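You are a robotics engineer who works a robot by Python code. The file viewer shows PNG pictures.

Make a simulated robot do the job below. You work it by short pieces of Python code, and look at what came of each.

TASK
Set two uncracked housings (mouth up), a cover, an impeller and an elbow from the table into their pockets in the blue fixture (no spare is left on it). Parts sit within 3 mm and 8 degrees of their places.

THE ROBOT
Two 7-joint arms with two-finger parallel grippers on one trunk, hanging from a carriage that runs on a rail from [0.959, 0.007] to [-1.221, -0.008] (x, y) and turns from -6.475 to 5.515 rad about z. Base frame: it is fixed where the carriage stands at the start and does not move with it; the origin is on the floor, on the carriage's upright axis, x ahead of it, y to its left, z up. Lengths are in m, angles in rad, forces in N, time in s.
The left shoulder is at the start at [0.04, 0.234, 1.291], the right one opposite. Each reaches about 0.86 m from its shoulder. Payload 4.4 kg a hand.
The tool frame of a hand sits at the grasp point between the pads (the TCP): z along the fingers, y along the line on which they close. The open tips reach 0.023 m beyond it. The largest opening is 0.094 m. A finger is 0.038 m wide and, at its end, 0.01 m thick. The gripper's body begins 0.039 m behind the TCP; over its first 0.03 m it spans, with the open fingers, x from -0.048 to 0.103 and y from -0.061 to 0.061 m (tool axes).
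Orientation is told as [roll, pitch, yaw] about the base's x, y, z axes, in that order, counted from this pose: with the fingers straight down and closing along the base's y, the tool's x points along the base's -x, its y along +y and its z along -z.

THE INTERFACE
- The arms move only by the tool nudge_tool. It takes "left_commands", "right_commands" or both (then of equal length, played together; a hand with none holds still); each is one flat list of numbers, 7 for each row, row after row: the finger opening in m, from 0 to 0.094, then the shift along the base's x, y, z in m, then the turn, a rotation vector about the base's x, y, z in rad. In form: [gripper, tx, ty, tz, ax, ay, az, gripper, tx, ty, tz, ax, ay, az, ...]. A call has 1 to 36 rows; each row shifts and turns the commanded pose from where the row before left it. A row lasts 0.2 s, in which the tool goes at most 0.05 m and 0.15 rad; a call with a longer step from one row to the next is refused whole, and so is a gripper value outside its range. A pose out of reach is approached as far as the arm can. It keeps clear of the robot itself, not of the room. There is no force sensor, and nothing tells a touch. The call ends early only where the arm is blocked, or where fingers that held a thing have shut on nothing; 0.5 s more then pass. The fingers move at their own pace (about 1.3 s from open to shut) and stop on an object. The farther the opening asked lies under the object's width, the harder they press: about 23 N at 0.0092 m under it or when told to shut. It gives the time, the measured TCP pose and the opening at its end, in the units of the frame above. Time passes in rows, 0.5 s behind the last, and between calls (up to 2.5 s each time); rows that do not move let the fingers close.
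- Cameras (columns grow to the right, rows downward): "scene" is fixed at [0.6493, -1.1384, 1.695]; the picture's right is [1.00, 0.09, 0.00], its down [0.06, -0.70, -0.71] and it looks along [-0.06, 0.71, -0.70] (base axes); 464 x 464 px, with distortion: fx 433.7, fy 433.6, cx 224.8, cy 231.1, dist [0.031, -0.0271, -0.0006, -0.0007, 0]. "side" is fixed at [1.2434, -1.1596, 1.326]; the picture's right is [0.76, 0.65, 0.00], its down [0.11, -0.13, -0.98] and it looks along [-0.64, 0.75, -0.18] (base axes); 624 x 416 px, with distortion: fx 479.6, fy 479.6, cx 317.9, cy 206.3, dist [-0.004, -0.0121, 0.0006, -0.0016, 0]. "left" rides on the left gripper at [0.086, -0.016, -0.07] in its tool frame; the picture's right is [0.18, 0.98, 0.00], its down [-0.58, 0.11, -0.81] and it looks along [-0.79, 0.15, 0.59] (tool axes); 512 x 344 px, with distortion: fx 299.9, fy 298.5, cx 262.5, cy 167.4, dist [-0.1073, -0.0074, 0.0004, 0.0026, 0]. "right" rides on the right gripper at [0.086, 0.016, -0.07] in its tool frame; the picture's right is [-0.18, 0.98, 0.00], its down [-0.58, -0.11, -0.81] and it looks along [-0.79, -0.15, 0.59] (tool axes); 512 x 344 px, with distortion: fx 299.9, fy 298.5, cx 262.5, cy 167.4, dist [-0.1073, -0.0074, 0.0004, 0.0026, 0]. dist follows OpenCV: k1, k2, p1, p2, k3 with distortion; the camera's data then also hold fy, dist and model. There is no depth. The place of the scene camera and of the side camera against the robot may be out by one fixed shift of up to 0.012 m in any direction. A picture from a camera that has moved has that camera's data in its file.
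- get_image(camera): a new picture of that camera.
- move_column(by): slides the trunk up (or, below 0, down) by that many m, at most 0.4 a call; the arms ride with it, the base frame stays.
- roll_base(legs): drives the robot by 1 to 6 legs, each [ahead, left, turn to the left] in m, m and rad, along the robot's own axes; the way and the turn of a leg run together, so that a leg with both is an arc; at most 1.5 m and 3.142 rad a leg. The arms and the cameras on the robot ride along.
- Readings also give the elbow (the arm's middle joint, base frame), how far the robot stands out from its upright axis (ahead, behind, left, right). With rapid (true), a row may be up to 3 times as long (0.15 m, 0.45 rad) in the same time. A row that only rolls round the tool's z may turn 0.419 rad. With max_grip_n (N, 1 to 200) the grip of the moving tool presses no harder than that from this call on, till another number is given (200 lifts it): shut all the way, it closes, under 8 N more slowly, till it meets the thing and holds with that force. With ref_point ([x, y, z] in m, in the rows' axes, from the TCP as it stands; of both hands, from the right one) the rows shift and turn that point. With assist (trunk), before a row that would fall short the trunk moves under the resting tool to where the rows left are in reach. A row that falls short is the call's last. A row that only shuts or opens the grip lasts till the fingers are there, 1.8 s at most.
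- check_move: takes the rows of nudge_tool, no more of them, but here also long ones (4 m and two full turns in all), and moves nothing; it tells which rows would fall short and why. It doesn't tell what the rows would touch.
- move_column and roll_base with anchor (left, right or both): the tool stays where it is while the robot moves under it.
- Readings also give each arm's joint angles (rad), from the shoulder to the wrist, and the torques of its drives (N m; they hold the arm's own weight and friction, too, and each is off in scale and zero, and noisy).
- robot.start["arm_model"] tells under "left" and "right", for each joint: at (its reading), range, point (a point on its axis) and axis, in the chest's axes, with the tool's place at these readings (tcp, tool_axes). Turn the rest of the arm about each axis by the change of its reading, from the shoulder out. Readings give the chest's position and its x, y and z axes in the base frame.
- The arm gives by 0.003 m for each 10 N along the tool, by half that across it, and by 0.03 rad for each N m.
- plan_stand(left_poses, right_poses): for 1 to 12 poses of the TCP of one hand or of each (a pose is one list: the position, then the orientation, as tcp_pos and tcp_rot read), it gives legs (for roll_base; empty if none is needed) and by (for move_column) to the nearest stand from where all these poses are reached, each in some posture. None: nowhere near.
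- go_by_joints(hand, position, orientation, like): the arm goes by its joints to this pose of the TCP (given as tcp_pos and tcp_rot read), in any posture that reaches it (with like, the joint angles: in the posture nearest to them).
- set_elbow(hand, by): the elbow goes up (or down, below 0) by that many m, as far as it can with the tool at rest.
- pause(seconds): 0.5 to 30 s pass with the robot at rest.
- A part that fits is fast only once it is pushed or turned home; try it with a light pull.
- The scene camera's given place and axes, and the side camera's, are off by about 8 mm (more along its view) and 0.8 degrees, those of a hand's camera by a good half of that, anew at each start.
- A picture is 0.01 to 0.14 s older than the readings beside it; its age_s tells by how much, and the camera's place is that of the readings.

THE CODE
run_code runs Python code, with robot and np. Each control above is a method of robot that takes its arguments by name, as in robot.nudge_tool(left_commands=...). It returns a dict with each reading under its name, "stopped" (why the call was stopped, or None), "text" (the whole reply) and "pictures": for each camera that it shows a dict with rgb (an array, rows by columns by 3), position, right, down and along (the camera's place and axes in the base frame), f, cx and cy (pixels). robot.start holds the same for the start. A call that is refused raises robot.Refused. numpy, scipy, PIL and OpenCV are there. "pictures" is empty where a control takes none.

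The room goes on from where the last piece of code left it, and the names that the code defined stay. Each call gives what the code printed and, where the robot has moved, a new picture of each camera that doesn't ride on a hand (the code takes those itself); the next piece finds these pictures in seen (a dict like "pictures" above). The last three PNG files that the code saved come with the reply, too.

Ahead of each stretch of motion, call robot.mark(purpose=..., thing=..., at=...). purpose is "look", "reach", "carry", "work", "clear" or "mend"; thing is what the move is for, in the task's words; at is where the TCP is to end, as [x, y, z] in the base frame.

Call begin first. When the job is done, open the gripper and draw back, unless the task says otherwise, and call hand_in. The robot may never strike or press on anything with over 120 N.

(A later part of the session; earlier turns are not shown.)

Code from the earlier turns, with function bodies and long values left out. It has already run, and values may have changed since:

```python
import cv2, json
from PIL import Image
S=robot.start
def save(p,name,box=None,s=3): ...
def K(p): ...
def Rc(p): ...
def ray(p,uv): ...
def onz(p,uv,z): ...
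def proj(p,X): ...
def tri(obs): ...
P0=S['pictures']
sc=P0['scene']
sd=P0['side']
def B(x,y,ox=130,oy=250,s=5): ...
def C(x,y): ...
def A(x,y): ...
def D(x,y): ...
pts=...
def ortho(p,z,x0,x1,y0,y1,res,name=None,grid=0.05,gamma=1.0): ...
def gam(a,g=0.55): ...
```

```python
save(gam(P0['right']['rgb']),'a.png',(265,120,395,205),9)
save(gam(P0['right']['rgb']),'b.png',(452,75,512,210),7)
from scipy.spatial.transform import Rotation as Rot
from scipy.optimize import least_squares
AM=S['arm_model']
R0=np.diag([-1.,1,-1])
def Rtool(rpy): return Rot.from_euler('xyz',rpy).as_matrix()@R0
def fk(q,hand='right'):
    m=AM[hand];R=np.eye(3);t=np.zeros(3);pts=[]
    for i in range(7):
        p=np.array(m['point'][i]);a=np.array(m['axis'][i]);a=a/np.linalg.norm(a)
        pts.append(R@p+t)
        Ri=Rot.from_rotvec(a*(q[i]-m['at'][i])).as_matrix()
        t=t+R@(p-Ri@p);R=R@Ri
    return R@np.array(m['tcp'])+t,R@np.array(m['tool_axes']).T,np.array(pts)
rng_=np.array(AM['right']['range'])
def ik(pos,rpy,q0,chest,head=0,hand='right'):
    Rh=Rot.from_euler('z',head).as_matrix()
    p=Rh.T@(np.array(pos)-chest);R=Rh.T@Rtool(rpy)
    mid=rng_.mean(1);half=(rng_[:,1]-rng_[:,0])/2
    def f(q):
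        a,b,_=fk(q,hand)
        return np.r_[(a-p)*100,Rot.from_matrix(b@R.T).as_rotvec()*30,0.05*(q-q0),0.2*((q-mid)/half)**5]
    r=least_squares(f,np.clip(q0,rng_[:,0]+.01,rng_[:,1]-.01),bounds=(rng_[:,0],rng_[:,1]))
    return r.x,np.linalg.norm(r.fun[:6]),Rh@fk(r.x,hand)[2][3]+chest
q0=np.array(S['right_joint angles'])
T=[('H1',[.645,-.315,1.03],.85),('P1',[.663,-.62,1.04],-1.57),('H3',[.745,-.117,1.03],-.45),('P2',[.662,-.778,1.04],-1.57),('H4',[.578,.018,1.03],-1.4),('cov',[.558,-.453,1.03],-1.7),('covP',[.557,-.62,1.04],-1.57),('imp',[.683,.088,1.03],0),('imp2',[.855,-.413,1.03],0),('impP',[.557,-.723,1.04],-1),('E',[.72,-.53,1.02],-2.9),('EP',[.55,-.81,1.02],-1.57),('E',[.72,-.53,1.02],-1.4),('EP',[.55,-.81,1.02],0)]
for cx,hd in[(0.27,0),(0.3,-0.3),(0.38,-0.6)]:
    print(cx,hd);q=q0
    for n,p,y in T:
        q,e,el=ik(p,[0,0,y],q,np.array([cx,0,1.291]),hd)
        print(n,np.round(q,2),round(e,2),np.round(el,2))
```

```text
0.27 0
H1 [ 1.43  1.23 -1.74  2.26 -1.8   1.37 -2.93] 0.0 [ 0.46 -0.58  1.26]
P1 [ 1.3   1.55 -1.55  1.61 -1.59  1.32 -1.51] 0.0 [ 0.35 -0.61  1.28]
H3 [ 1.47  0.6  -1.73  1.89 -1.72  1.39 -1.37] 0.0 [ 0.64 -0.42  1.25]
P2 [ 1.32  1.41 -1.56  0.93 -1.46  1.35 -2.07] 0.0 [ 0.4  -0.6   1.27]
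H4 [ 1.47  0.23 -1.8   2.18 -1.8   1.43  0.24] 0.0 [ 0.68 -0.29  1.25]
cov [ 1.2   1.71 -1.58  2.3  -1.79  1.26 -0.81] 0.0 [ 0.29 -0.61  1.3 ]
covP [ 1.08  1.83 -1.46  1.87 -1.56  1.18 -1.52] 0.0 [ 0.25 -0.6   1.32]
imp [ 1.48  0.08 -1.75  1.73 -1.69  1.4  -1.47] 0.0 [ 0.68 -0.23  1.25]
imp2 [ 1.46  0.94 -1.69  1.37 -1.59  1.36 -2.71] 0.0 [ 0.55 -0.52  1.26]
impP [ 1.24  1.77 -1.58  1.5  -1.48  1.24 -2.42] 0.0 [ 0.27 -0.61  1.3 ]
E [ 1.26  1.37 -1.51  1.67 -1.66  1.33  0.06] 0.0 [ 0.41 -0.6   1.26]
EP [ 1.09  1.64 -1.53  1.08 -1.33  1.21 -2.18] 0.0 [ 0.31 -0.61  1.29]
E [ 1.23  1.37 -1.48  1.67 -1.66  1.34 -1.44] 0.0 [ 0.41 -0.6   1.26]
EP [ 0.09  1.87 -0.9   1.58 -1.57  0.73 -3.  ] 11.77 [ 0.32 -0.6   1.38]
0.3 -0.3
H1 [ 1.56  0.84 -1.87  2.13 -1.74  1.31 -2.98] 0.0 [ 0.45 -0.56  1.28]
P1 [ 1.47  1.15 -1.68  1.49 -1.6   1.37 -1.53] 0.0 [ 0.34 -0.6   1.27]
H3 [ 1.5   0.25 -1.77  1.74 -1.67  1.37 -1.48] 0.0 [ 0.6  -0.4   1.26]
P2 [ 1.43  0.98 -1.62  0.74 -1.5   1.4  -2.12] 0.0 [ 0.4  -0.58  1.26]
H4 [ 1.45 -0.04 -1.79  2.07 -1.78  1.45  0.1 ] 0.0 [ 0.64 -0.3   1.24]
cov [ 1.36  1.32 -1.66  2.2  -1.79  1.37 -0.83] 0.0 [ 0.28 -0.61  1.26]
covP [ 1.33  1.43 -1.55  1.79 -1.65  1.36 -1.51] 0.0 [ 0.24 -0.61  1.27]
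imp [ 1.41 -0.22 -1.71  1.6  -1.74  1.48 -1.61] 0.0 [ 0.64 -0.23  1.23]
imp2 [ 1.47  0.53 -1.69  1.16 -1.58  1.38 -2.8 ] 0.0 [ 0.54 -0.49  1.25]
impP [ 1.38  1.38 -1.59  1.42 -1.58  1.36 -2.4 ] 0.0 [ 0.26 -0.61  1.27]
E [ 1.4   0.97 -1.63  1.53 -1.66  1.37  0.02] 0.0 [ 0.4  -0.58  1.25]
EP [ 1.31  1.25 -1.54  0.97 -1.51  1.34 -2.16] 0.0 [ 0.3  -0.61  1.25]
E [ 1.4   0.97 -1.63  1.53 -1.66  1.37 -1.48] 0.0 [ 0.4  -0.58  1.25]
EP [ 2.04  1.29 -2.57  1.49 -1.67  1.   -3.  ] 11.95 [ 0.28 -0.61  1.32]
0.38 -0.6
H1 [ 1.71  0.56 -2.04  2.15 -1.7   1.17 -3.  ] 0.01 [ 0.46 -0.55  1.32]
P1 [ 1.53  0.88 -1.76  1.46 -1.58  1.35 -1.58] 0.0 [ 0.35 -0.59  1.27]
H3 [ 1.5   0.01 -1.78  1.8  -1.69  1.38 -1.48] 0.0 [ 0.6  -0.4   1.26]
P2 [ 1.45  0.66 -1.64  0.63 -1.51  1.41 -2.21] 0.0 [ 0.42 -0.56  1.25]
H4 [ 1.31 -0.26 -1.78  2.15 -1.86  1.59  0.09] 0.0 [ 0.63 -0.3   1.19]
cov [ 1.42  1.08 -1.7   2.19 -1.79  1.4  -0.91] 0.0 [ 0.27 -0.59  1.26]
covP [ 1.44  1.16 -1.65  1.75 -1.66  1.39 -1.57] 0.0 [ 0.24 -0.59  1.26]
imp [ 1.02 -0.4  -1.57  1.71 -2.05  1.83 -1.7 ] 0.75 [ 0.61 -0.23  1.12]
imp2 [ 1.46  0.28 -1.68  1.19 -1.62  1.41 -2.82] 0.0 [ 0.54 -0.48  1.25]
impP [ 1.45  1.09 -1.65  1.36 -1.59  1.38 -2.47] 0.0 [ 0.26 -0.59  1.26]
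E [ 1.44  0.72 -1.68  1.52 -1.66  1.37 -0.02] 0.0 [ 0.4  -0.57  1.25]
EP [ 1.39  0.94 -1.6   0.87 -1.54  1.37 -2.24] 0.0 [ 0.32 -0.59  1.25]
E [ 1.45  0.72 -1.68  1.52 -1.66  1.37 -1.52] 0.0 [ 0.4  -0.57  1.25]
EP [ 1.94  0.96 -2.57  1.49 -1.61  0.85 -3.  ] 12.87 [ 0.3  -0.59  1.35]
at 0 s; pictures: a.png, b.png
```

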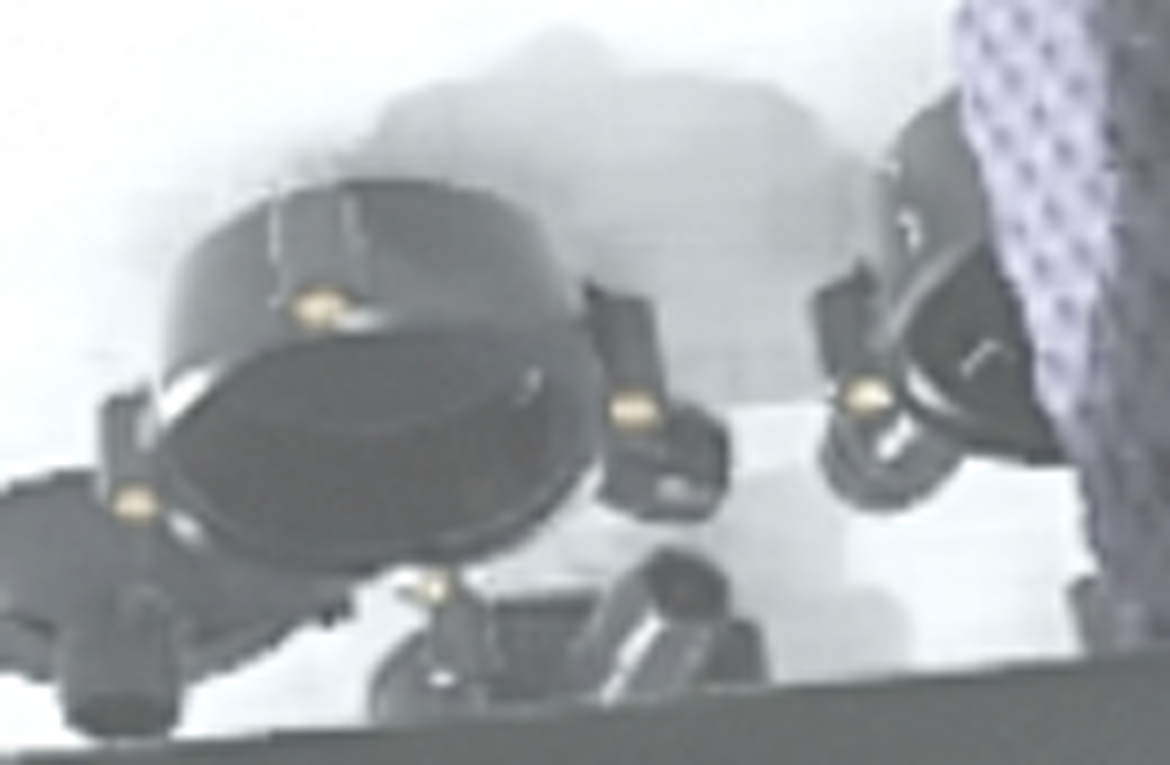

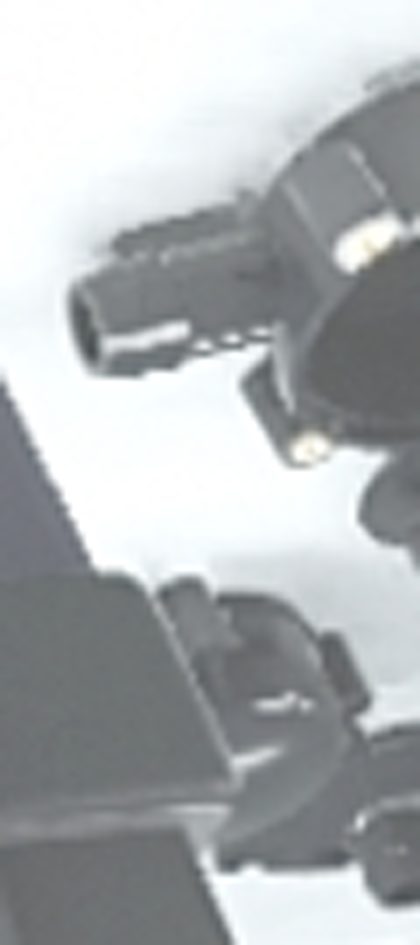

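```python
robot.mark(purpose="reach",thing="housing",at=[0.577,-0.328,1.267])
r=robot.roll_base(legs=[[0.27,0,0]])
print(r['text'])
LOG=[]
def snap(tag,cam='right'):
    g=robot.get_image(camera=cam);p=dict(g['pictures'][cam]);p['tag']=tag
    for k in('right_tcp_pos','right_tcp_rot','right_opening'): p[k]=g.get(k)
    if cam=='right': LOG.append(p)
    return p
p=dict(P0['right']);p['tag']='start'
for k in('right_tcp_pos','right_tcp_rot','right_opening'): p[k]=S[k]
LOG.append(p)
p=snap('rolled');print({k:v for k,v in p.items() if k!='rgb'})
save(gam(p['rgb'],.7),'a.png',(0,0,512,230),3)
```

```text
clock: 2.2
left_tcp_pos: [0.7864, 0.3587, 1.2857]
left_tcp_rot: [0.001, 0.002, -0.004]
left_opening: 0.0941
left_joint angles: [-0.653, 2.353, 0.627, 1.641, 2.164, -1.37, 0.49]
left_joint torques: [18.51, 8.45, 7.92, -3.97, 0.05, -0.05, -0.16]
left_elbow: [0.4881, 0.4879, 1.4961]
right_tcp_pos: [0.5657, -0.3264, 1.267]
right_tcp_rot: [0.0, -0.001, -0.003]
right_opening: 0.094
right_joint angles: [1.311, 1.269, -0.74, 2.403, -1.169, 2.011, -1.95]
right_joint torques: [12.44, 3.02, 5.16, -4.23, 0.11, 0.09, 0.08]
right_elbow: [0.4331, -0.5832, 1.2808]
trunk travel left (down, up): [-0.428, 0.342]
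robot x, y, heading: [0.2634, -0.0006, -0.004]
stands out: [0.577, 0.094, 0.571, 0.663]
chest position: [0.2612, 0.002, 1.2913]
chest axes: [[1.0, -0.003, 0.0], [0.003, 1.0, 0.0002], [0.0, -0.0002, 1.0]]
{'position': array([ 0.4802, -0.3089,  1.3364]), 'right': array([ 0.1871,  0.9824, -0.0002]), 'down': array([ 0.5815, -0.1107,  0.8059]), 'along': array([ 0.7917, -0.1509, -0.592 ]), 'f': 299.9, 'cx': 262.5, 'cy': 167.4, 'fy': 298.5, 'dist': array([-0.1073, -0.0074,  0.0004,  0.0026,  0.    ]), 'model': 'radial', 'age_s': 0.101, 'tag': 'rolled', 'right_tcp_pos': None, 'right_tcp_rot': None, 'right_opening': None}
at 2 s; pictures: scene, side, a.png
```

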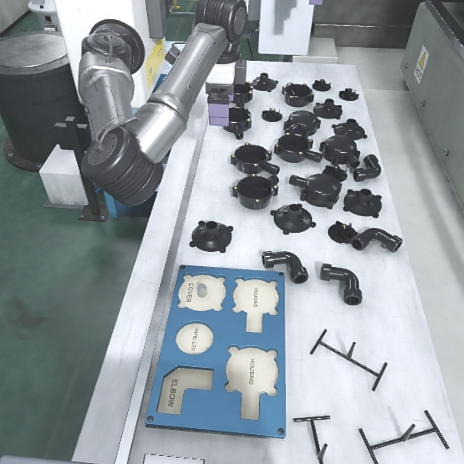

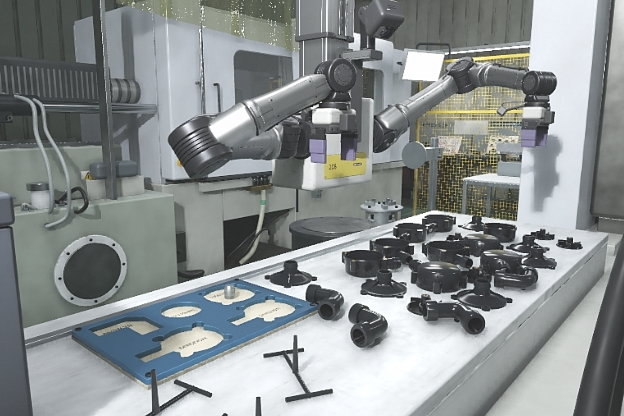

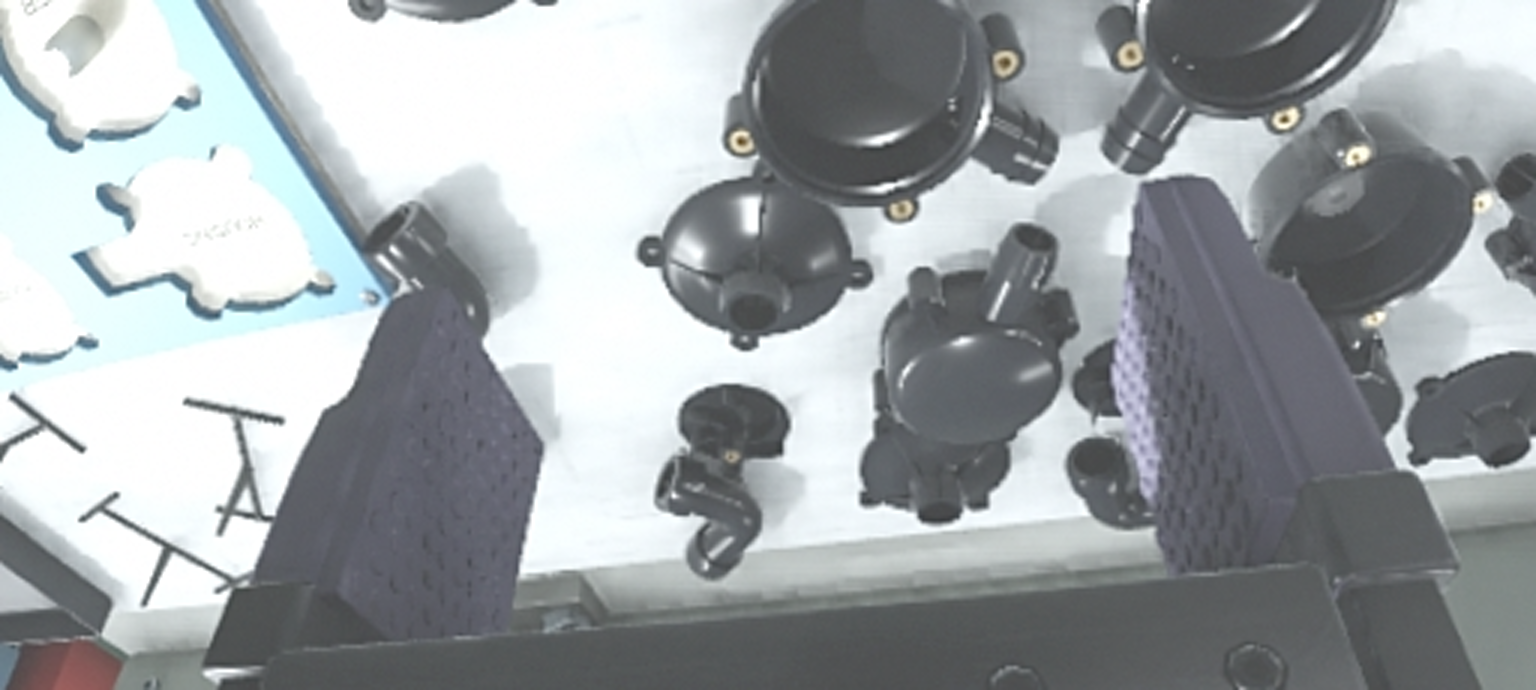

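```python
last=r
for k in('right_tcp_pos','right_tcp_rot','right_opening'): LOG[-1][k]=r[k]
def snap(tag,cam='right'):
    g=robot.get_image(camera=cam);p=dict(g['pictures'][cam]);p['tag']=tag
    for k in('right_tcp_pos','right_tcp_rot','right_opening','right_joint angles','chest position'): p[k]=last.get(k)
    if cam=='right': LOG.append(p)
    return p
save(gam(p['rgb'],.7),'a.png',(230,0,512,125),5)
pl=snap('l','left');save(gam(pl['rgb'],.7),'b.png',None,2)
save(gam(seen['scene']['rgb'],.7),'c.png',(222,128,328,215),11)
```

```text
at 2 s; pictures: a.png, b.png, c.png
```

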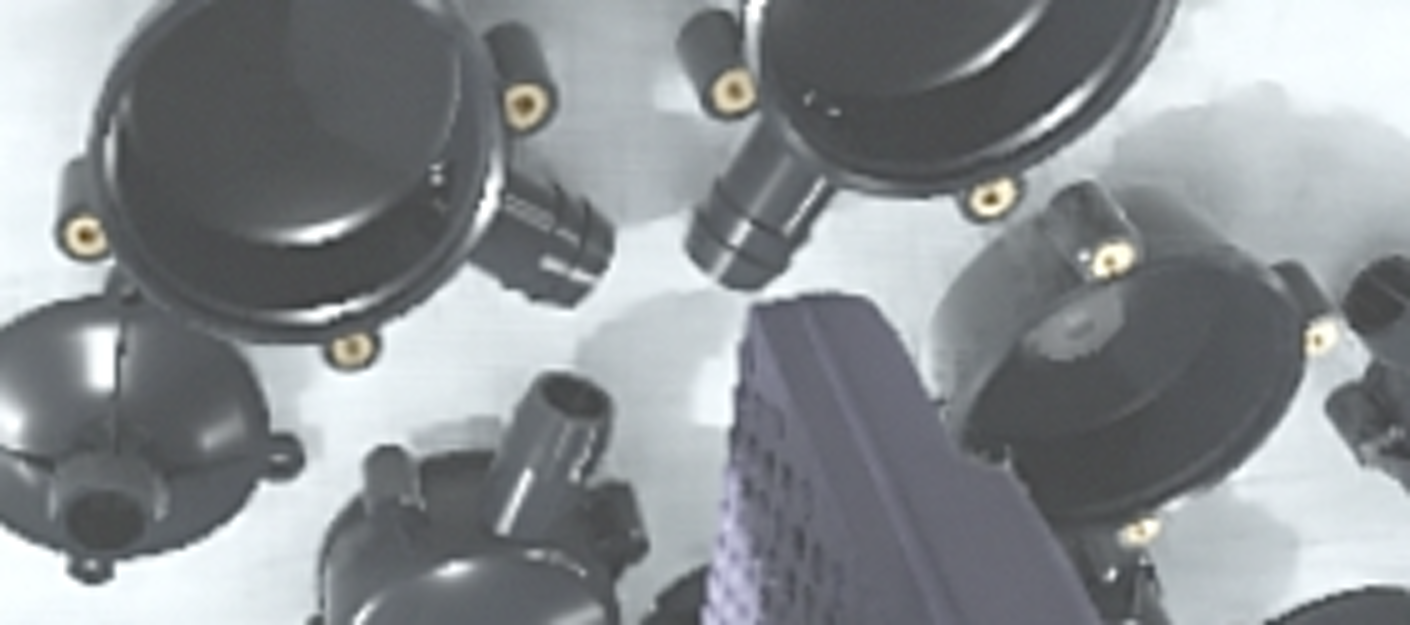

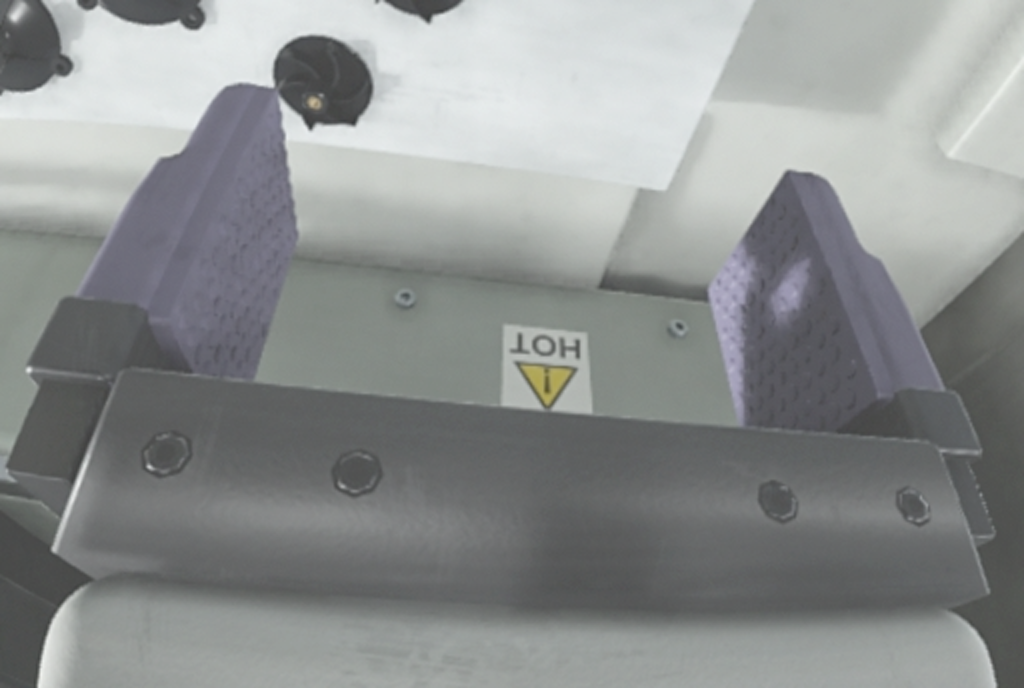

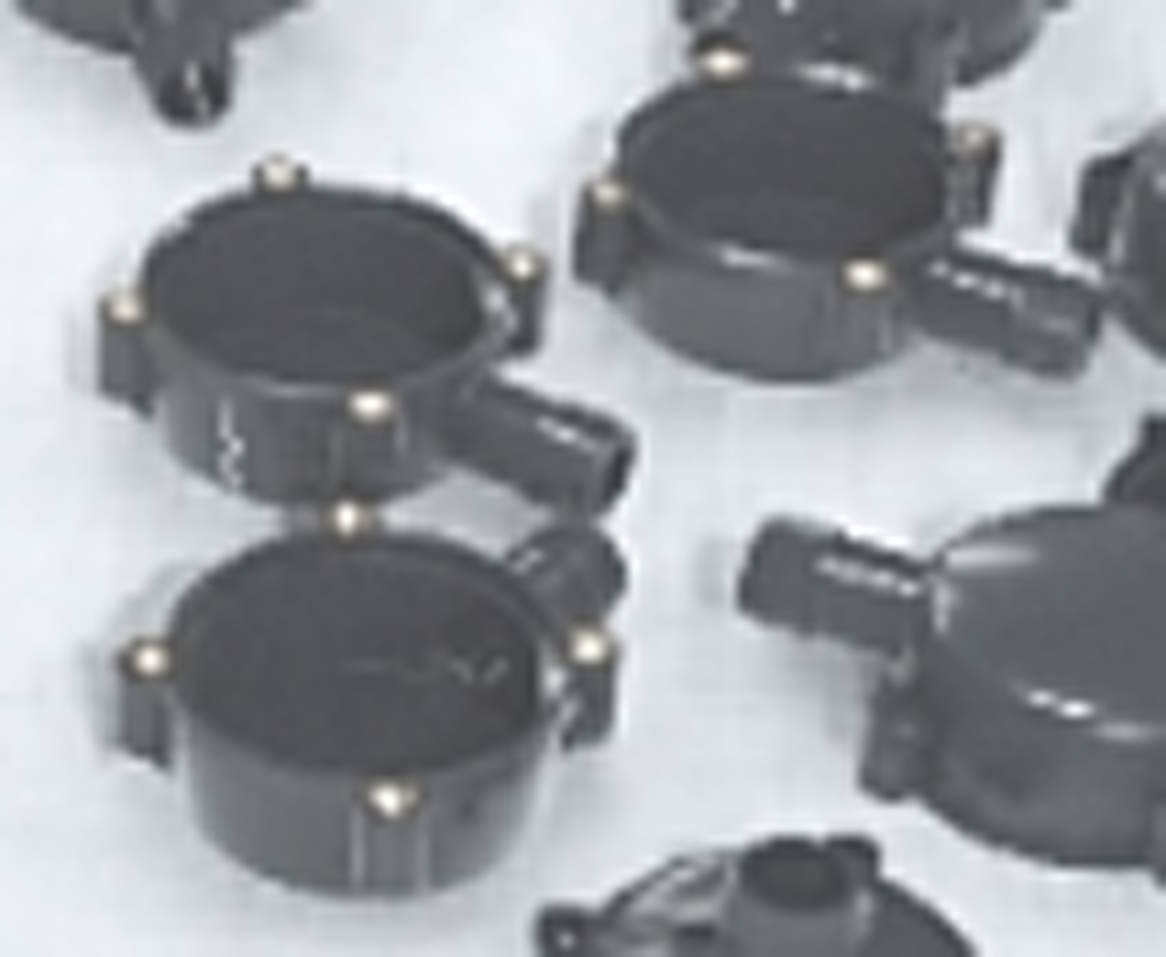

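```python
from scipy.ndimage import gaussian_filter1d
YAW=[0.0]
def cur():
    p=np.array(last['right_tcp_pos']);e=np.array(last['right_tcp_rot'],float)
    e[2]+=2*np.pi*np.round((YAW[0]-e[2])/(2*np.pi))
    return p,e
def rows_for(wps,grip,v=0.042,w=0.135,blend=0.02,level=True,ease=True):
    # wps: [x,y,z,yaw]; smooth path through them with eased ends
    p,e=cur();W=np.array([np.r_[p,e[2]]]+[list(x) for x in wps],float)
    d=np.diff(W,axis=0);L=np.maximum(np.maximum(np.linalg.norm(d[:,:3],axis=1)/v,abs(d[:,3])/w),1e-6)
    s=np.r_[0,np.cumsum(L)];N=600;u=np.linspace(0,s[-1],N)
    Q=np.c_[tuple(np.interp(u,s,W[:,i]) for i in range(4))]
    if len(wps)>1 and blend>0:
        sg=min(blend/v/(s[-1]/N),N/6)
        E=np.r_[2*Q[0]-Q[:0:-1],Q,2*Q[-1]-Q[-2::-1]]
        Q=gaussian_filter1d(E,sg,axis=0)[N-1:2*N-1]
    n=1
    while True:
        wt=np.minimum(1,np.minimum((np.arange(n)+1)/2.5,(n-np.arange(n))/3.)) if ease else np.ones(n)
        if wt.sum()>=s[-1]:break
        n+=1
    t=np.r_[0,np.cumsum(wt)]/wt.sum()*s[-1]
    Z=np.c_[tuple(np.interp(t,u,Q[:,i]) for i in range(4))]
    g=np.interp(t[1:],s,np.r_[grip[0],grip]) if np.ndim(grip) else np.full(n,grip)
    rows=[]
    for i in range(n):
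        f0,f1=(1-t[i]/s[-1],1-t[i+1]/s[-1]) if level else (0,0)
        Ra=Rot.from_euler('xyz',[e[0]*f0,e[1]*f0,Z[i,3]]);Rb=Rot.from_euler('xyz',[e[0]*f1,e[1]*f1,Z[i+1,3]])
        rows+=[float(g[i])]+list(map(float,Z[i+1,:3]-Z[i,:3]))+list(map(float,(Rb*Ra.inv()).as_rotvec()))
    return rows,Z
def show():
    print('stop:',last['stopped'],'t',last['clock'],'pos',last['right_tcp_pos'],'rot',last['right_tcp_rot'],'open',last['right_opening'])
    print(' q',last['right_joint angles'],'tq',last['right_joint torques'],'elbow',last['right_elbow'],'chest',last['chest position'])
def go(wps,grip,kw={},**k):
    global last
    rows,Z=rows_for(wps,grip,**k)
    last=robot.nudge_tool(right_commands=rows,**kw);YAW[0]=wps[-1][3];show()
def chk(wps,grip,**k):
    rows,Z=rows_for(wps,grip,**k);print(len(rows)//7,'rows');c=robot.check_move(right_commands=rows);print(c['text']);return c
a=np.radians(-80)
wp=[[0.578-0.07*np.cos(a),0.018-0.07*np.sin(a),1.12,a]]
c=chk(wp,0.094);print(c.keys())
```

```text
13 rows
every row is in reach
dict_keys(['stopped', 'text', 'every row is in reach', 'pictures'])
at 2 s; pictures: scene, side
```

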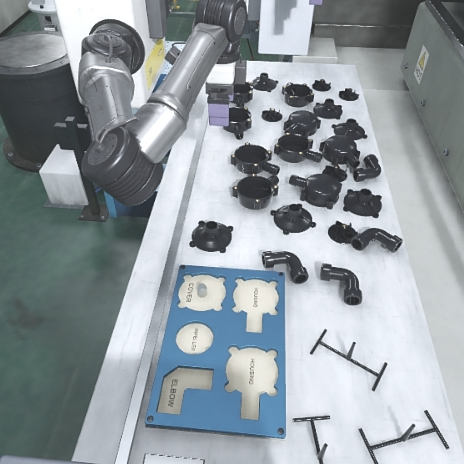

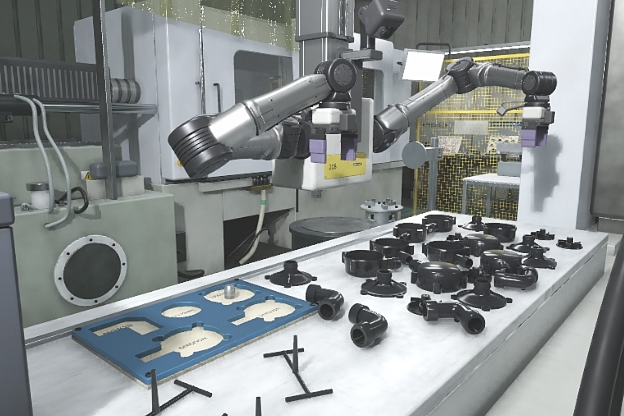

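```python
robot.mark(purpose="reach",thing="housing",at=wp[-1][:3])
go(wp,0.094)
p=snap('H4pre');save(gam(p['rgb'],.7),'a.png',(0,0,512,230),3)
```

```text
stop: None t 5.3 pos [0.5653, 0.0866, 1.1195] rot [0.0, -0.001, -1.397] open 0.094
 q [1.497, 0.049, -1.538, 2.061, -1.62, 1.632, 0.264] tq [21.09, -0.21, 7.6, 0.17, 0.14, 0.1, 0.07] elbow [0.6729, -0.2207, 1.2648] chest [0.2616, 0.0032, 1.2907]
at 5 s; pictures: scene, side, a.png
```

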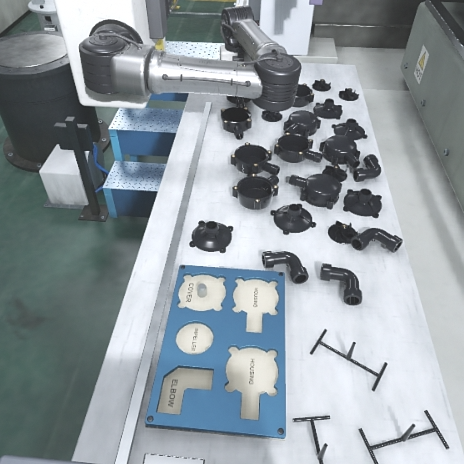

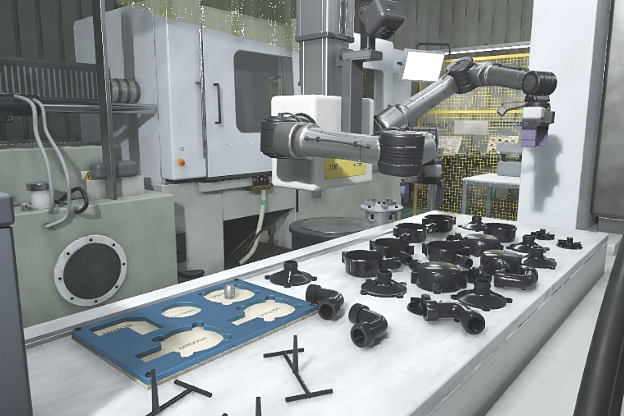

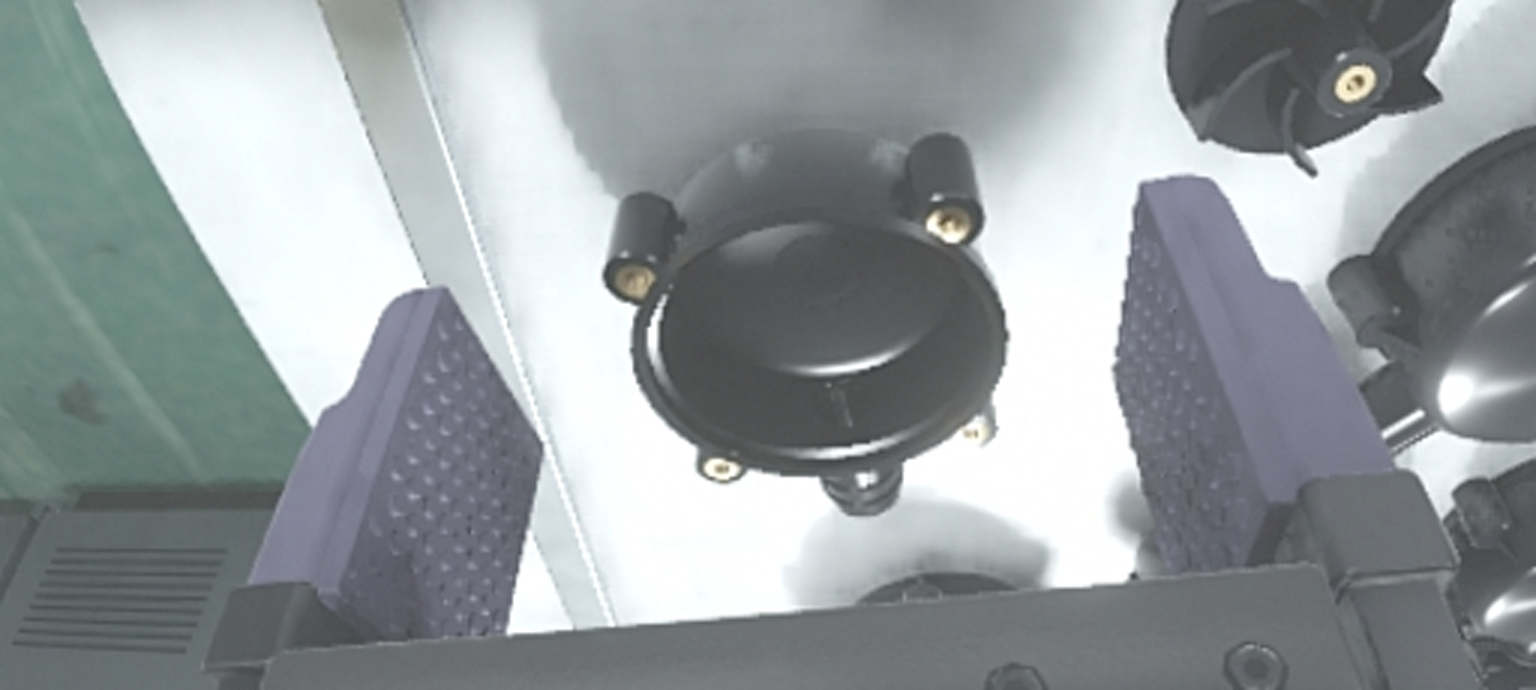

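```python
for p in LOG:
    Rt=Rtool(p['right_tcp_rot']);print(p['tag'],Rt.T@(p['position']-np.array(p['right_tcp_pos'])),(Rc(p)@Rt).ravel())
p=LOG[-1];Rt=Rtool(p['right_tcp_rot']);t=np.array(p['right_tcp_pos'])
F=np.array([[.019,-.047,.023],[-.019,-.047,.023],[.019,.047,.023],[-.019,.047,.023]])
print(proj(p,F@Rt.T+t)*3+1)
def brass(p,minA=2):
    a=p['rgb'].astype(float);w=np.clip(a[...,0]-a[...,2]-12,0,None)*(a[...,0]>a[...,1])*(a[...,1]>a[...,2])
    n,l,st,ce=cv2.connectedComponentsWithStats(cv2.dilate((w>6).astype('u1'),np.ones((2,2),'u1')))
    out=[]
    for i in range(1,n):
        m=(l==i)&(w>6)
        if m.sum()>=minA:
            y,x=np.nonzero(m);out.append((round((x.min()+x.max())/2,1),round((y.min()+y.max())/2,1),round(float(np.average(x,weights=w[m])),1),round(float(np.average(y,weights=w[m])),1),int(m.sum())))
    return out
for p in LOG: print(p['tag'],[tuple(map(float,b)) for b in brass(p)])
save(gam(p['rgb'],.7),'a.png',(190,30,350,180),8)
save(gam(p['rgb'],.7),'b.png',(70,80,200,220),7)
save(gam(p['rgb'],.7),'c.png',(360,50,490,200),7)
```

```text
start [ 0.0848  0.0167 -0.0694] [-0.1836  0.983  -0.0002 -0.5844 -0.1093 -0.8041 -0.7905 -0.1475  0.5945]
rolled [ 0.0855  0.0172 -0.0695] [-0.1842  0.983   0.0004 -0.5826 -0.109  -0.8053 -0.7916 -0.1485  0.5928]
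H4pre [ 0.087   0.0184 -0.0692] [-0.186   0.9825  0.0012 -0.58   -0.1087 -0.8072 -0.793  -0.1508  0.5902]
[[ 408.1812  298.1372]
 [ 522.0348  468.34  ]
 [1131.8568  184.9442]
 [1105.7283  397.4602]]
start [(504.5, 109.5, 504.2, 109.7, 8.0), (495.5, 138.5, 495.5, 138.5, 4.0), (300.0, 153.5, 300.1, 153.7, 15.0), (360.5, 164.0, 360.6, 163.7, 10.0), (335.0, 165.0, 335.0, 165.1, 11.0), (279.5, 176.0, 279.5, 175.7, 10.0), (312.5, 185.0, 312.5, 185.0, 2.0), (36.5, 256.5, 39.4, 256.4, 198.0), (22.5, 261.5, 22.7, 261.6, 3.0), (30.5, 313.0, 30.5, 313.0, 6.0), (0.5, 335.0, 0.3, 335.3, 5.0)]
rolled [(376.5, 17.5, 376.3, 17.9, 55.0), (334.5, 21.0, 334.6, 20.5, 56.0), (428.0, 39.0, 428.3, 39.1, 49.0), (246.5, 46.5, 246.5, 46.8, 52.0), (452.5, 51.5, 452.0, 51.4, 33.0), (492.5, 67.5, 492.7, 67.6, 17.0), (300.0, 69.5, 300.1, 69.5, 37.0), (457.5, 106.0, 457.4, 105.9, 19.0), (244.0, 152.0, 243.9, 151.7, 7.0), (17.0, 216.0, 16.9, 215.8, 7.0), (22.5, 235.0, 23.6, 236.5, 777.0), (4.0, 249.5, 3.8, 248.7, 21.0), (15.0, 307.0, 15.2, 306.9, 8.0), (54.0, 316.0, 54.0, 316.0, 11.0)]
H4pre [(451.5, 27.5, 451.2, 27.4, 131.0), (315.5, 74.5, 316.2, 74.7, 89.0), (211.5, 94.0, 212.0, 94.0, 87.0), (324.5, 144.0, 324.4, 144.1, 27.0), (240.0, 156.0, 240.0, 155.7, 36.0), (17.0, 322.5, 15.6, 323.5, 1049.0), (0.5, 336.5, 0.2, 336.4, 5.0), (0.5, 342.0, 0.4, 342.4, 5.0)]
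at 5 s; pictures: a.png, b.png, c.png
```

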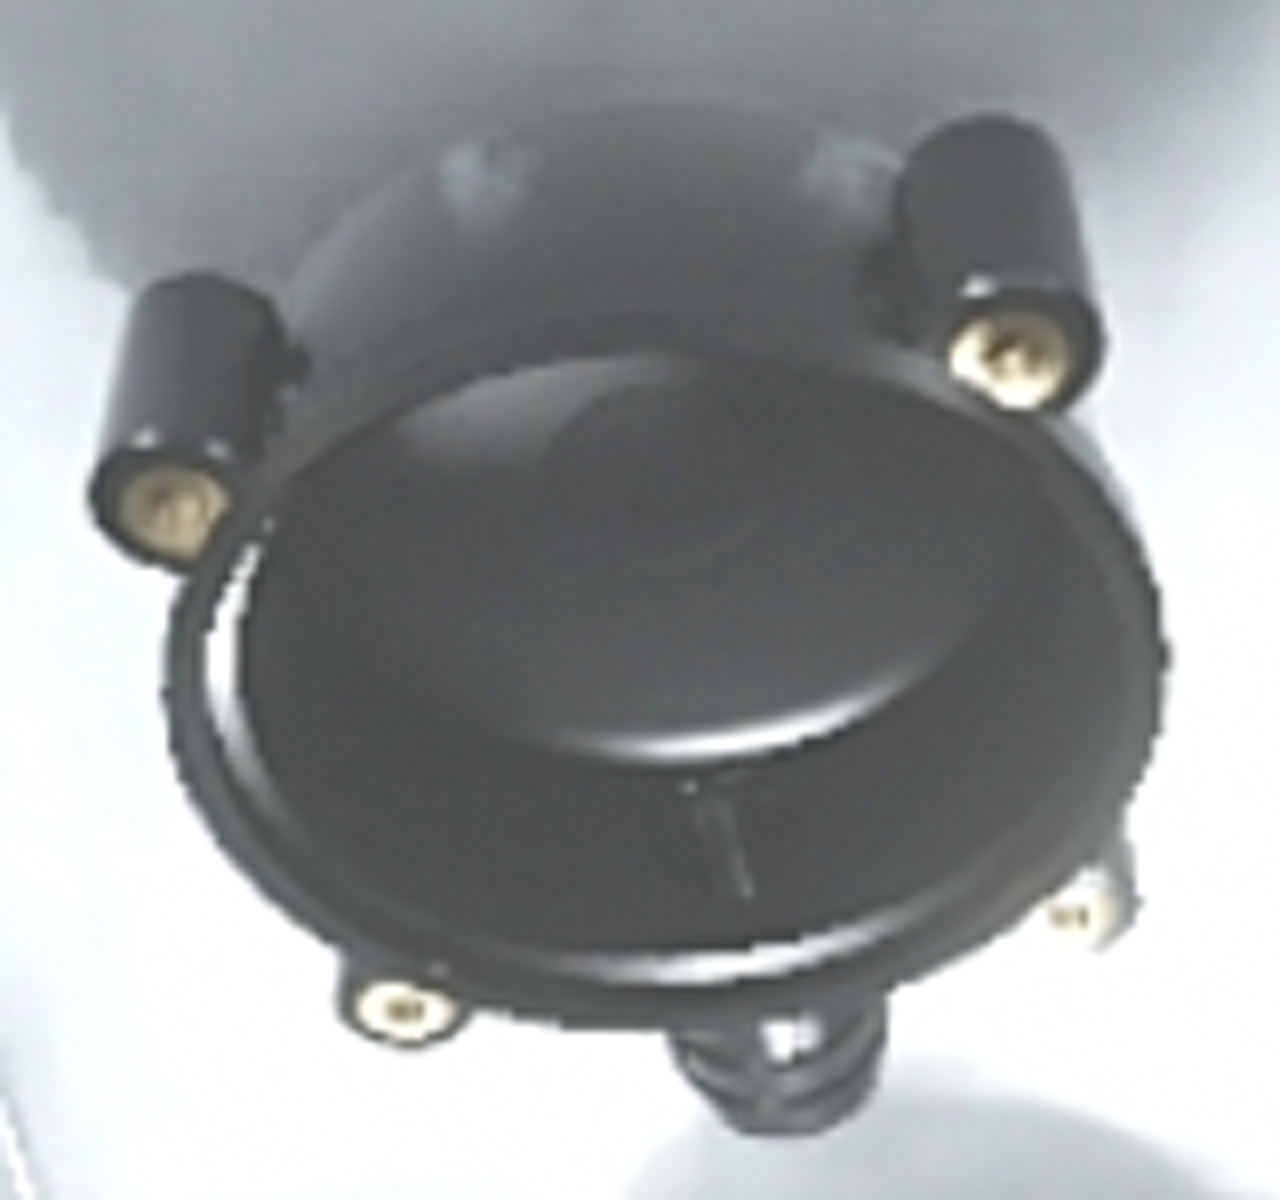

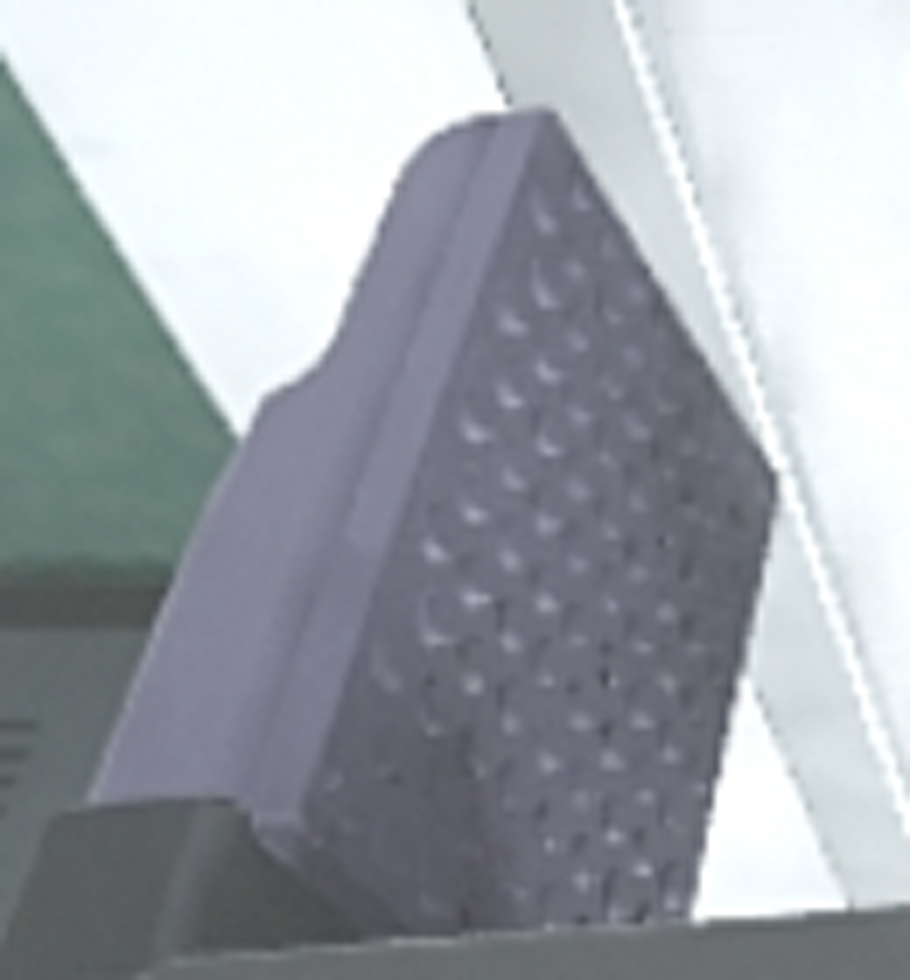

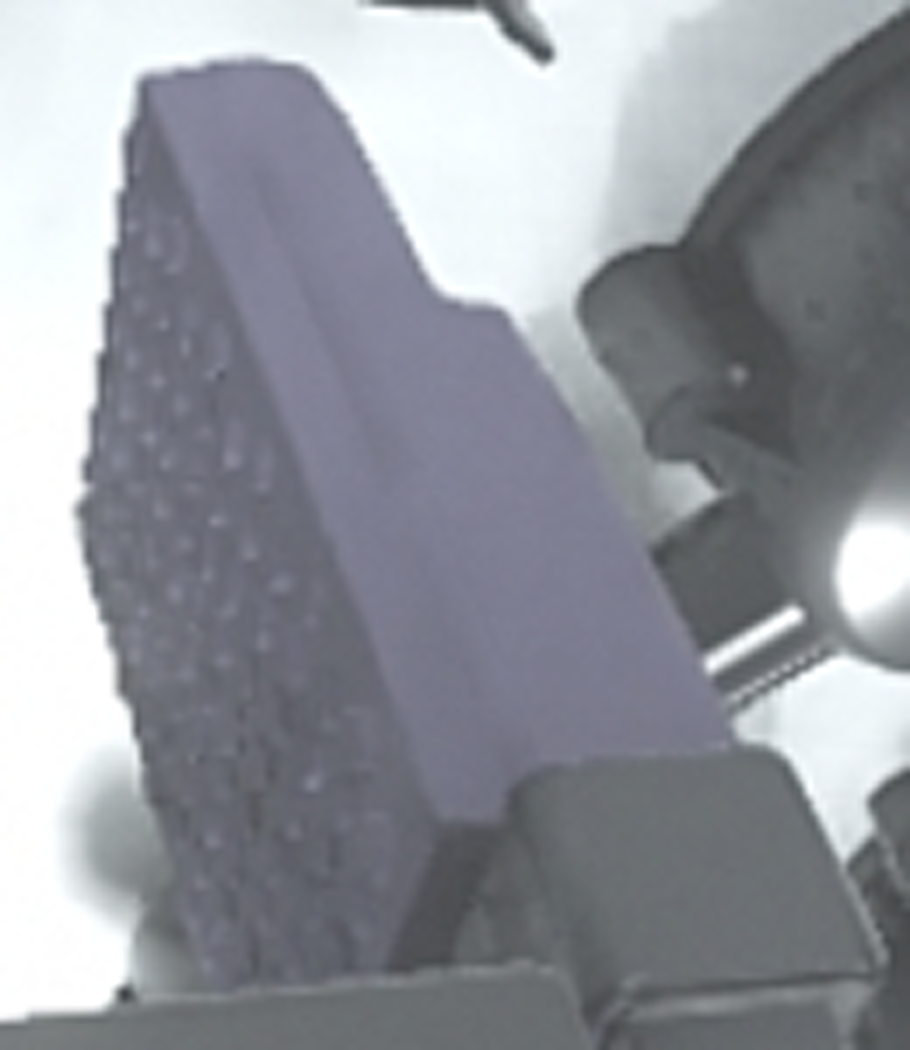

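```python
def nrm(M):
    u,s,vt=np.linalg.svd(M);return u@vt
HE_t0=np.array([0.086,0.0165,-0.0697]);HE_R0=nrm(np.mean([Rc(p)@Rtool(p['right_tcp_rot']) for p in LOG],0))
def tool_meas(p):
    Ra=nrm(Rc(p).T@HE_R0);ta=np.array(p['position'])-Ra@HE_t0
    Rb=Rtool(p['right_tcp_rot']);tb=np.array(p['right_tcp_pos'])
    return nrm(Ra+Rb),(ta+tb)/2
def PIC(tag): return [p for p in LOG if p['tag']==tag][-1]
OBS=[] # (picture tag, point, uv, sigma px)
def add(tag,d,s=0.5):
    for k,uv in d.items(): OBS.append((tag,k,np.array(uv,float),s))
add('scene',dict(h1_w=A(277,640),h1_n=A(368,575),h1_e=A(478,634),h1_s=A(386,703),h2_e=A(446,461),h2_s=A(378,524),h3_w=A(486,429),h3_n=A(537,368),h3_e=A(652,404),h3_s=A(603,465),h4_nw=A(216,251),h4_ne=A(328,244),h4_se=A(343,299),h4_sw=A(228,308),imp1=A(463,246),imp2=A(822,832),
 s_nearL=B(101,843),s_nearR=B(753,906),s_farL=B(264,85),s_farR=B(756,120),c1=A(158,822),c2=A(575,737),c3=A(930,660)),0.4)
E_=lambda x,y:B(x,y,335,208,7)
add('side',dict(s_nearL=C(89,345),s_nearR=C(443,572),s_farL=C(883,98),s_farR=C(1263,223),c1=D(162,246),c2=D(538,284),c3=D(931,322),imp2=D(703,384),h1_s=E_(131,369),h2_s=E_(354,273),h3_s=E_(763,298),h3_e=E_(925,276),h4_se=E_(594,154),imp1=E_(860,177)),0.5)
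add('start',dict(h1_w=(300.1,153.7),h1_n=(335,165.1),h1_s=(279.5,175.6),h1_e=(312.8,184.8),h2_s=(360.8,163.6),h4_sw=(504,109.6),h4_se=(495.7,138.4)))
add('start',dict(c1=(213.8,146.2)),0.8)
add('rolled',dict(h2_s=(376.4,17.7),h1_n=(334.5,20.5),h2_e=(428,39.1),h1_s=(246.6,46.6),h3_w=(452,51.5),h3_n=(493.3,67.5),h1_e=(300,69.5),h3_e=(457.6,105.7),imp2=(244,151.7)))
add('rolled',dict(s_farR=B(369,297,0,0,3),c2=B(752,312,0,0,3)),0.8)
add('H4pre',dict(imp1=(451.3,27.4),h4_ne=(315.9,74.6),h4_nw=(211.6,93.6),h4_se=(323.4,144),h4_sw=(240.1,155.8)))
FING=[(1,-1,.094,B(547,107,70,80,7)),(-1,-1,.094,B(780,474,70,80,7)),(1,1,.094,B(142,76,360,50,7)),(-1,1,.094,B(80,510,360,50,7))]
SQ=[['h1_e','h1_n','h1_w','h1_s'],['h3_e','h3_n','h3_w','h3_s'],['h4_se','h4_ne','h4_nw','h4_sw']]
EXTRA=[]
def mkcam(p,R,t):
    q=dict(p);q['position']=t;q['right'],q['down'],q['along']=R;return q
CAL={}
def tool_of(p,d=np.zeros(6)):
    R,t=tool_meas(p);return Rot.from_rotvec(d[3:]).as_matrix()@R,t+d[:3]
def he_of(h): return Rot.from_rotvec(h[3:]).as_matrix()@HE_R0,HE_t0+h[:3]
def cam_of(p,h,d=np.zeros(6)):
    R,t=tool_of(p,d);Rh,th=he_of(h);return mkcam(p,Rh@R.T,t+R@th)
def fix_of(p,d): return mkcam(p,Rot.from_rotvec(d[3:]).as_matrix()@nrm(Rc(p)),p['position']+d[:3])
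def BA(verbose=True):
    tags=sorted({o[0] for o in OBS}-{'scene','side'});names=sorted({o[1] for o in OBS})
    cams0={'scene':sc,'side':sd,**{t:PIC(t) for t in tags}}
    X0=np.array([CAL.get('X',{}).get(n,None) if n in CAL.get('X',{}) else tri([(cams0[o[0]],o[2]) for o in OBS if o[1]==n])[0] for n in names])
    G={t:([names.index(o[1]) for o in OBS if o[0]==t],np.array([o[2] for o in OBS if o[0]==t]),np.array([o[3] for o in OBS if o[0]==t])) for t in cams0}
    nt=len(tags)
    def un(x):
        cams={'scene':fix_of(sc,x[6:12]),'side':fix_of(sd,x[12:18])}
        Dp=x[22:22+6*nt].reshape(-1,6)
        for i,t in enumerate(tags): cams[t]=cam_of(cams0[t],x[:6],Dp[i])
        return cams,Dp,x[22+6*nt:].reshape(-1,3)
    def f(x):
        cams,Dp,X=un(x);r=[]
        for t,(ii,uv,s) in G.items(): r.append(((proj(cams[t],X[ii])-uv)/s[:,None]).ravel())
        ct=mkcam(LOG[0],*he_of(x[:6]))
        r.append(((proj(ct,[[a*x[18],b*o/2,x[19]] for a,b,o,_ in FING])-np.array([g[3] for g in FING]))/1.0).ravel())
        r.append([(x[18]-.018)/.002,(x[19]-.0228)/.0007])
        r+= [x[:3]/.004,x[3:6]/.008,x[6:9]/.01,x[9:12]/.012,x[12:15]/.01,x[15:18]/.012,(Dp[:,:3]/.0005).ravel(),(Dp[:,3:]/.0015).ravel()]
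        for sq in SQ:
            Y=X[[names.index(n) for n in sq]];c=Y.mean(0);v=(Y[:,0]-c[0]+1j*(Y[:,1]-c[1]))/1j**np.arange(4);m=v.mean();e=v-m/abs(m)*x[20]
            r+=[e.real/.0002,e.imag/.0002,(Y[:,2]-x[21])/.0003]
        z=X[[i for i,n in enumerate(names) if n.startswith('s_')],2];r.append((z-z.mean())/.0002)
        for g in EXTRA: r.append(g(dict(zip(names,X))))
        return np.concatenate(r)
    x0=np.r_[np.zeros(18),.018,.023,.047,1.032,np.zeros(6*nt),X0.ravel()]
    s=least_squares(f,x0,x_scale=0.001,loss='soft_l1',f_scale=2);x=s.x;cams,Dp,X=un(x)
    cov=np.linalg.inv(s.jac.T@s.jac);sdv=np.sqrt(np.diag(cov))
    CAL.update(h=x[:6],cams=cams,X=dict(zip(names,X)),D=dict(zip(tags,Dp)),x=x)
    if verbose:
        print('cost',s.cost,'n',len(s.fun),len(x));print('he',x[:6],'+-',sdv[:6]);print('scene',x[6:12],'side',x[12:18],'misc',x[18:22],sdv[18:22])
        for t,(ii,uv,sg) in G.items():
            e=np.linalg.norm(proj(cams[t],X[ii])-uv,axis=1);print(t,'rms',e.mean().round(2),'max',e.max().round(2),names[ii[e.argmax()]],CAL['D'].get(t,''))
        if verbose>1:
            for n,a,b in zip(names,X,sdv[22+6*nt:].reshape(-1,3)): print(n,a,b)
def sqpose(sq):
    Y=np.array([CAL['X'][n] for n in sq]);c=Y.mean(0);m=((Y[:,0]-c[0]+1j*(Y[:,1]-c[1]))/1j**np.arange(4)).mean();return c,np.degrees(np.angle(m))-45
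BA(2)
for sq in SQ: print(sq[0],sqpose(sq))
```

```text
cost 12.469068871908593 n 208 109
he [ 0.0027 -0.0011 -0.0052  0.0009 -0.0023  0.0036] +- [0.0006 0.0005 0.0009 0.0031 0.0027 0.0023]
scene [ 0.0037 -0.002   0.0051 -0.0033  0.0039  0.0098] side [-0.0036  0.0037  0.0017 -0.003   0.0026  0.006 ] misc [0.0174 0.023  0.0487 1.0387] [0.0003 0.0007 0.0002 0.0013]
scene rms 0.19 max 0.61 h4_se 
side rms 0.15 max 0.33 c1 
H4pre rms 0.17 max 0.25 h4_se [ 0.0002  0.0001  0.0002 -0.0002 -0.0002  0.0001]
rolled rms 0.26 max 0.89 c2 [-0.0002 -0.0001 -0.0003 -0.0005  0.0008  0.0004]
start rms 0.23 max 0.53 h1_e [ 0.0001  0.      0.0001  0.     -0.0004 -0.0001]
c1 [ 0.557  -0.4535  1.038 ] [0.0014 0.0015 0.0015]
c2 [ 0.741  -0.3764  1.0373] [0.0014 0.0014 0.0015]
c3 [ 0.9114 -0.303   1.0376] [0.0017 0.0023 0.0019]
h1_e [ 0.6956 -0.3067  1.0387] [0.001  0.0009 0.0013]
h1_n [ 0.6402 -0.2658  1.0387] [0.0009 0.0008 0.0013]
h1_s [ 0.6546 -0.3622  1.0387] [0.0011 0.001  0.0013]
h1_w [ 0.5992 -0.3212  1.0387] [0.001  0.0009 0.0013]
h2_e [ 0.6765 -0.161   1.0387] [0.0012 0.0013 0.002 ]
h2_s [ 0.6432 -0.2221  1.0391] [0.0009 0.0009 0.0015]
h3_e [ 0.7881 -0.0942  1.0387] [0.001  0.0012 0.0014]
h3_n [ 0.7255 -0.0654  1.0387] [0.001  0.0011 0.0014]
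h3_s [ 0.7594 -0.1567  1.0387] [0.001  0.0012 0.0013]
h3_w [ 0.6968 -0.128   1.0386] [0.0009 0.0011 0.0013]
h4_ne [0.5981 0.0627 1.0387] [0.0006 0.0009 0.0013]
h4_nw [0.5309 0.048  1.0387] [0.0007 0.0009 0.0013]
h4_se [ 0.6128 -0.0044  1.0387] [0.0006 0.001  0.0013]
h4_sw [ 0.5455 -0.0192  1.0387] [0.0006 0.001  0.0013]
imp1 [0.6802 0.0907 1.0249] [0.0009 0.0009 0.0016]
imp2 [ 0.8531 -0.413   1.0234] [0.0017 0.0015 0.0016]
s_farL [ 0.51   -0.5618  1.0144] [0.0019 0.002  0.0016]
s_farR [ 0.7133 -0.5603  1.0144] [0.0017 0.0017 0.0015]
s_nearL [ 0.512  -0.874   1.0144] [0.0026 0.0026 0.0016]
s_nearR [ 0.7147 -0.8728  1.0144] [0.0025 0.0024 0.0016]
h1_e (array([ 0.6474, -0.314 ,  1.0387]), np.float64(-36.47415544671466))
h3_e (array([ 0.7424, -0.1111,  1.0387]), np.float64(-24.63065396076858))
h4_se (array([0.5718, 0.0218, 1.0387]), np.float64(-77.65593609733342))
at 5 s; pictures: none, as the robot has not moved
```

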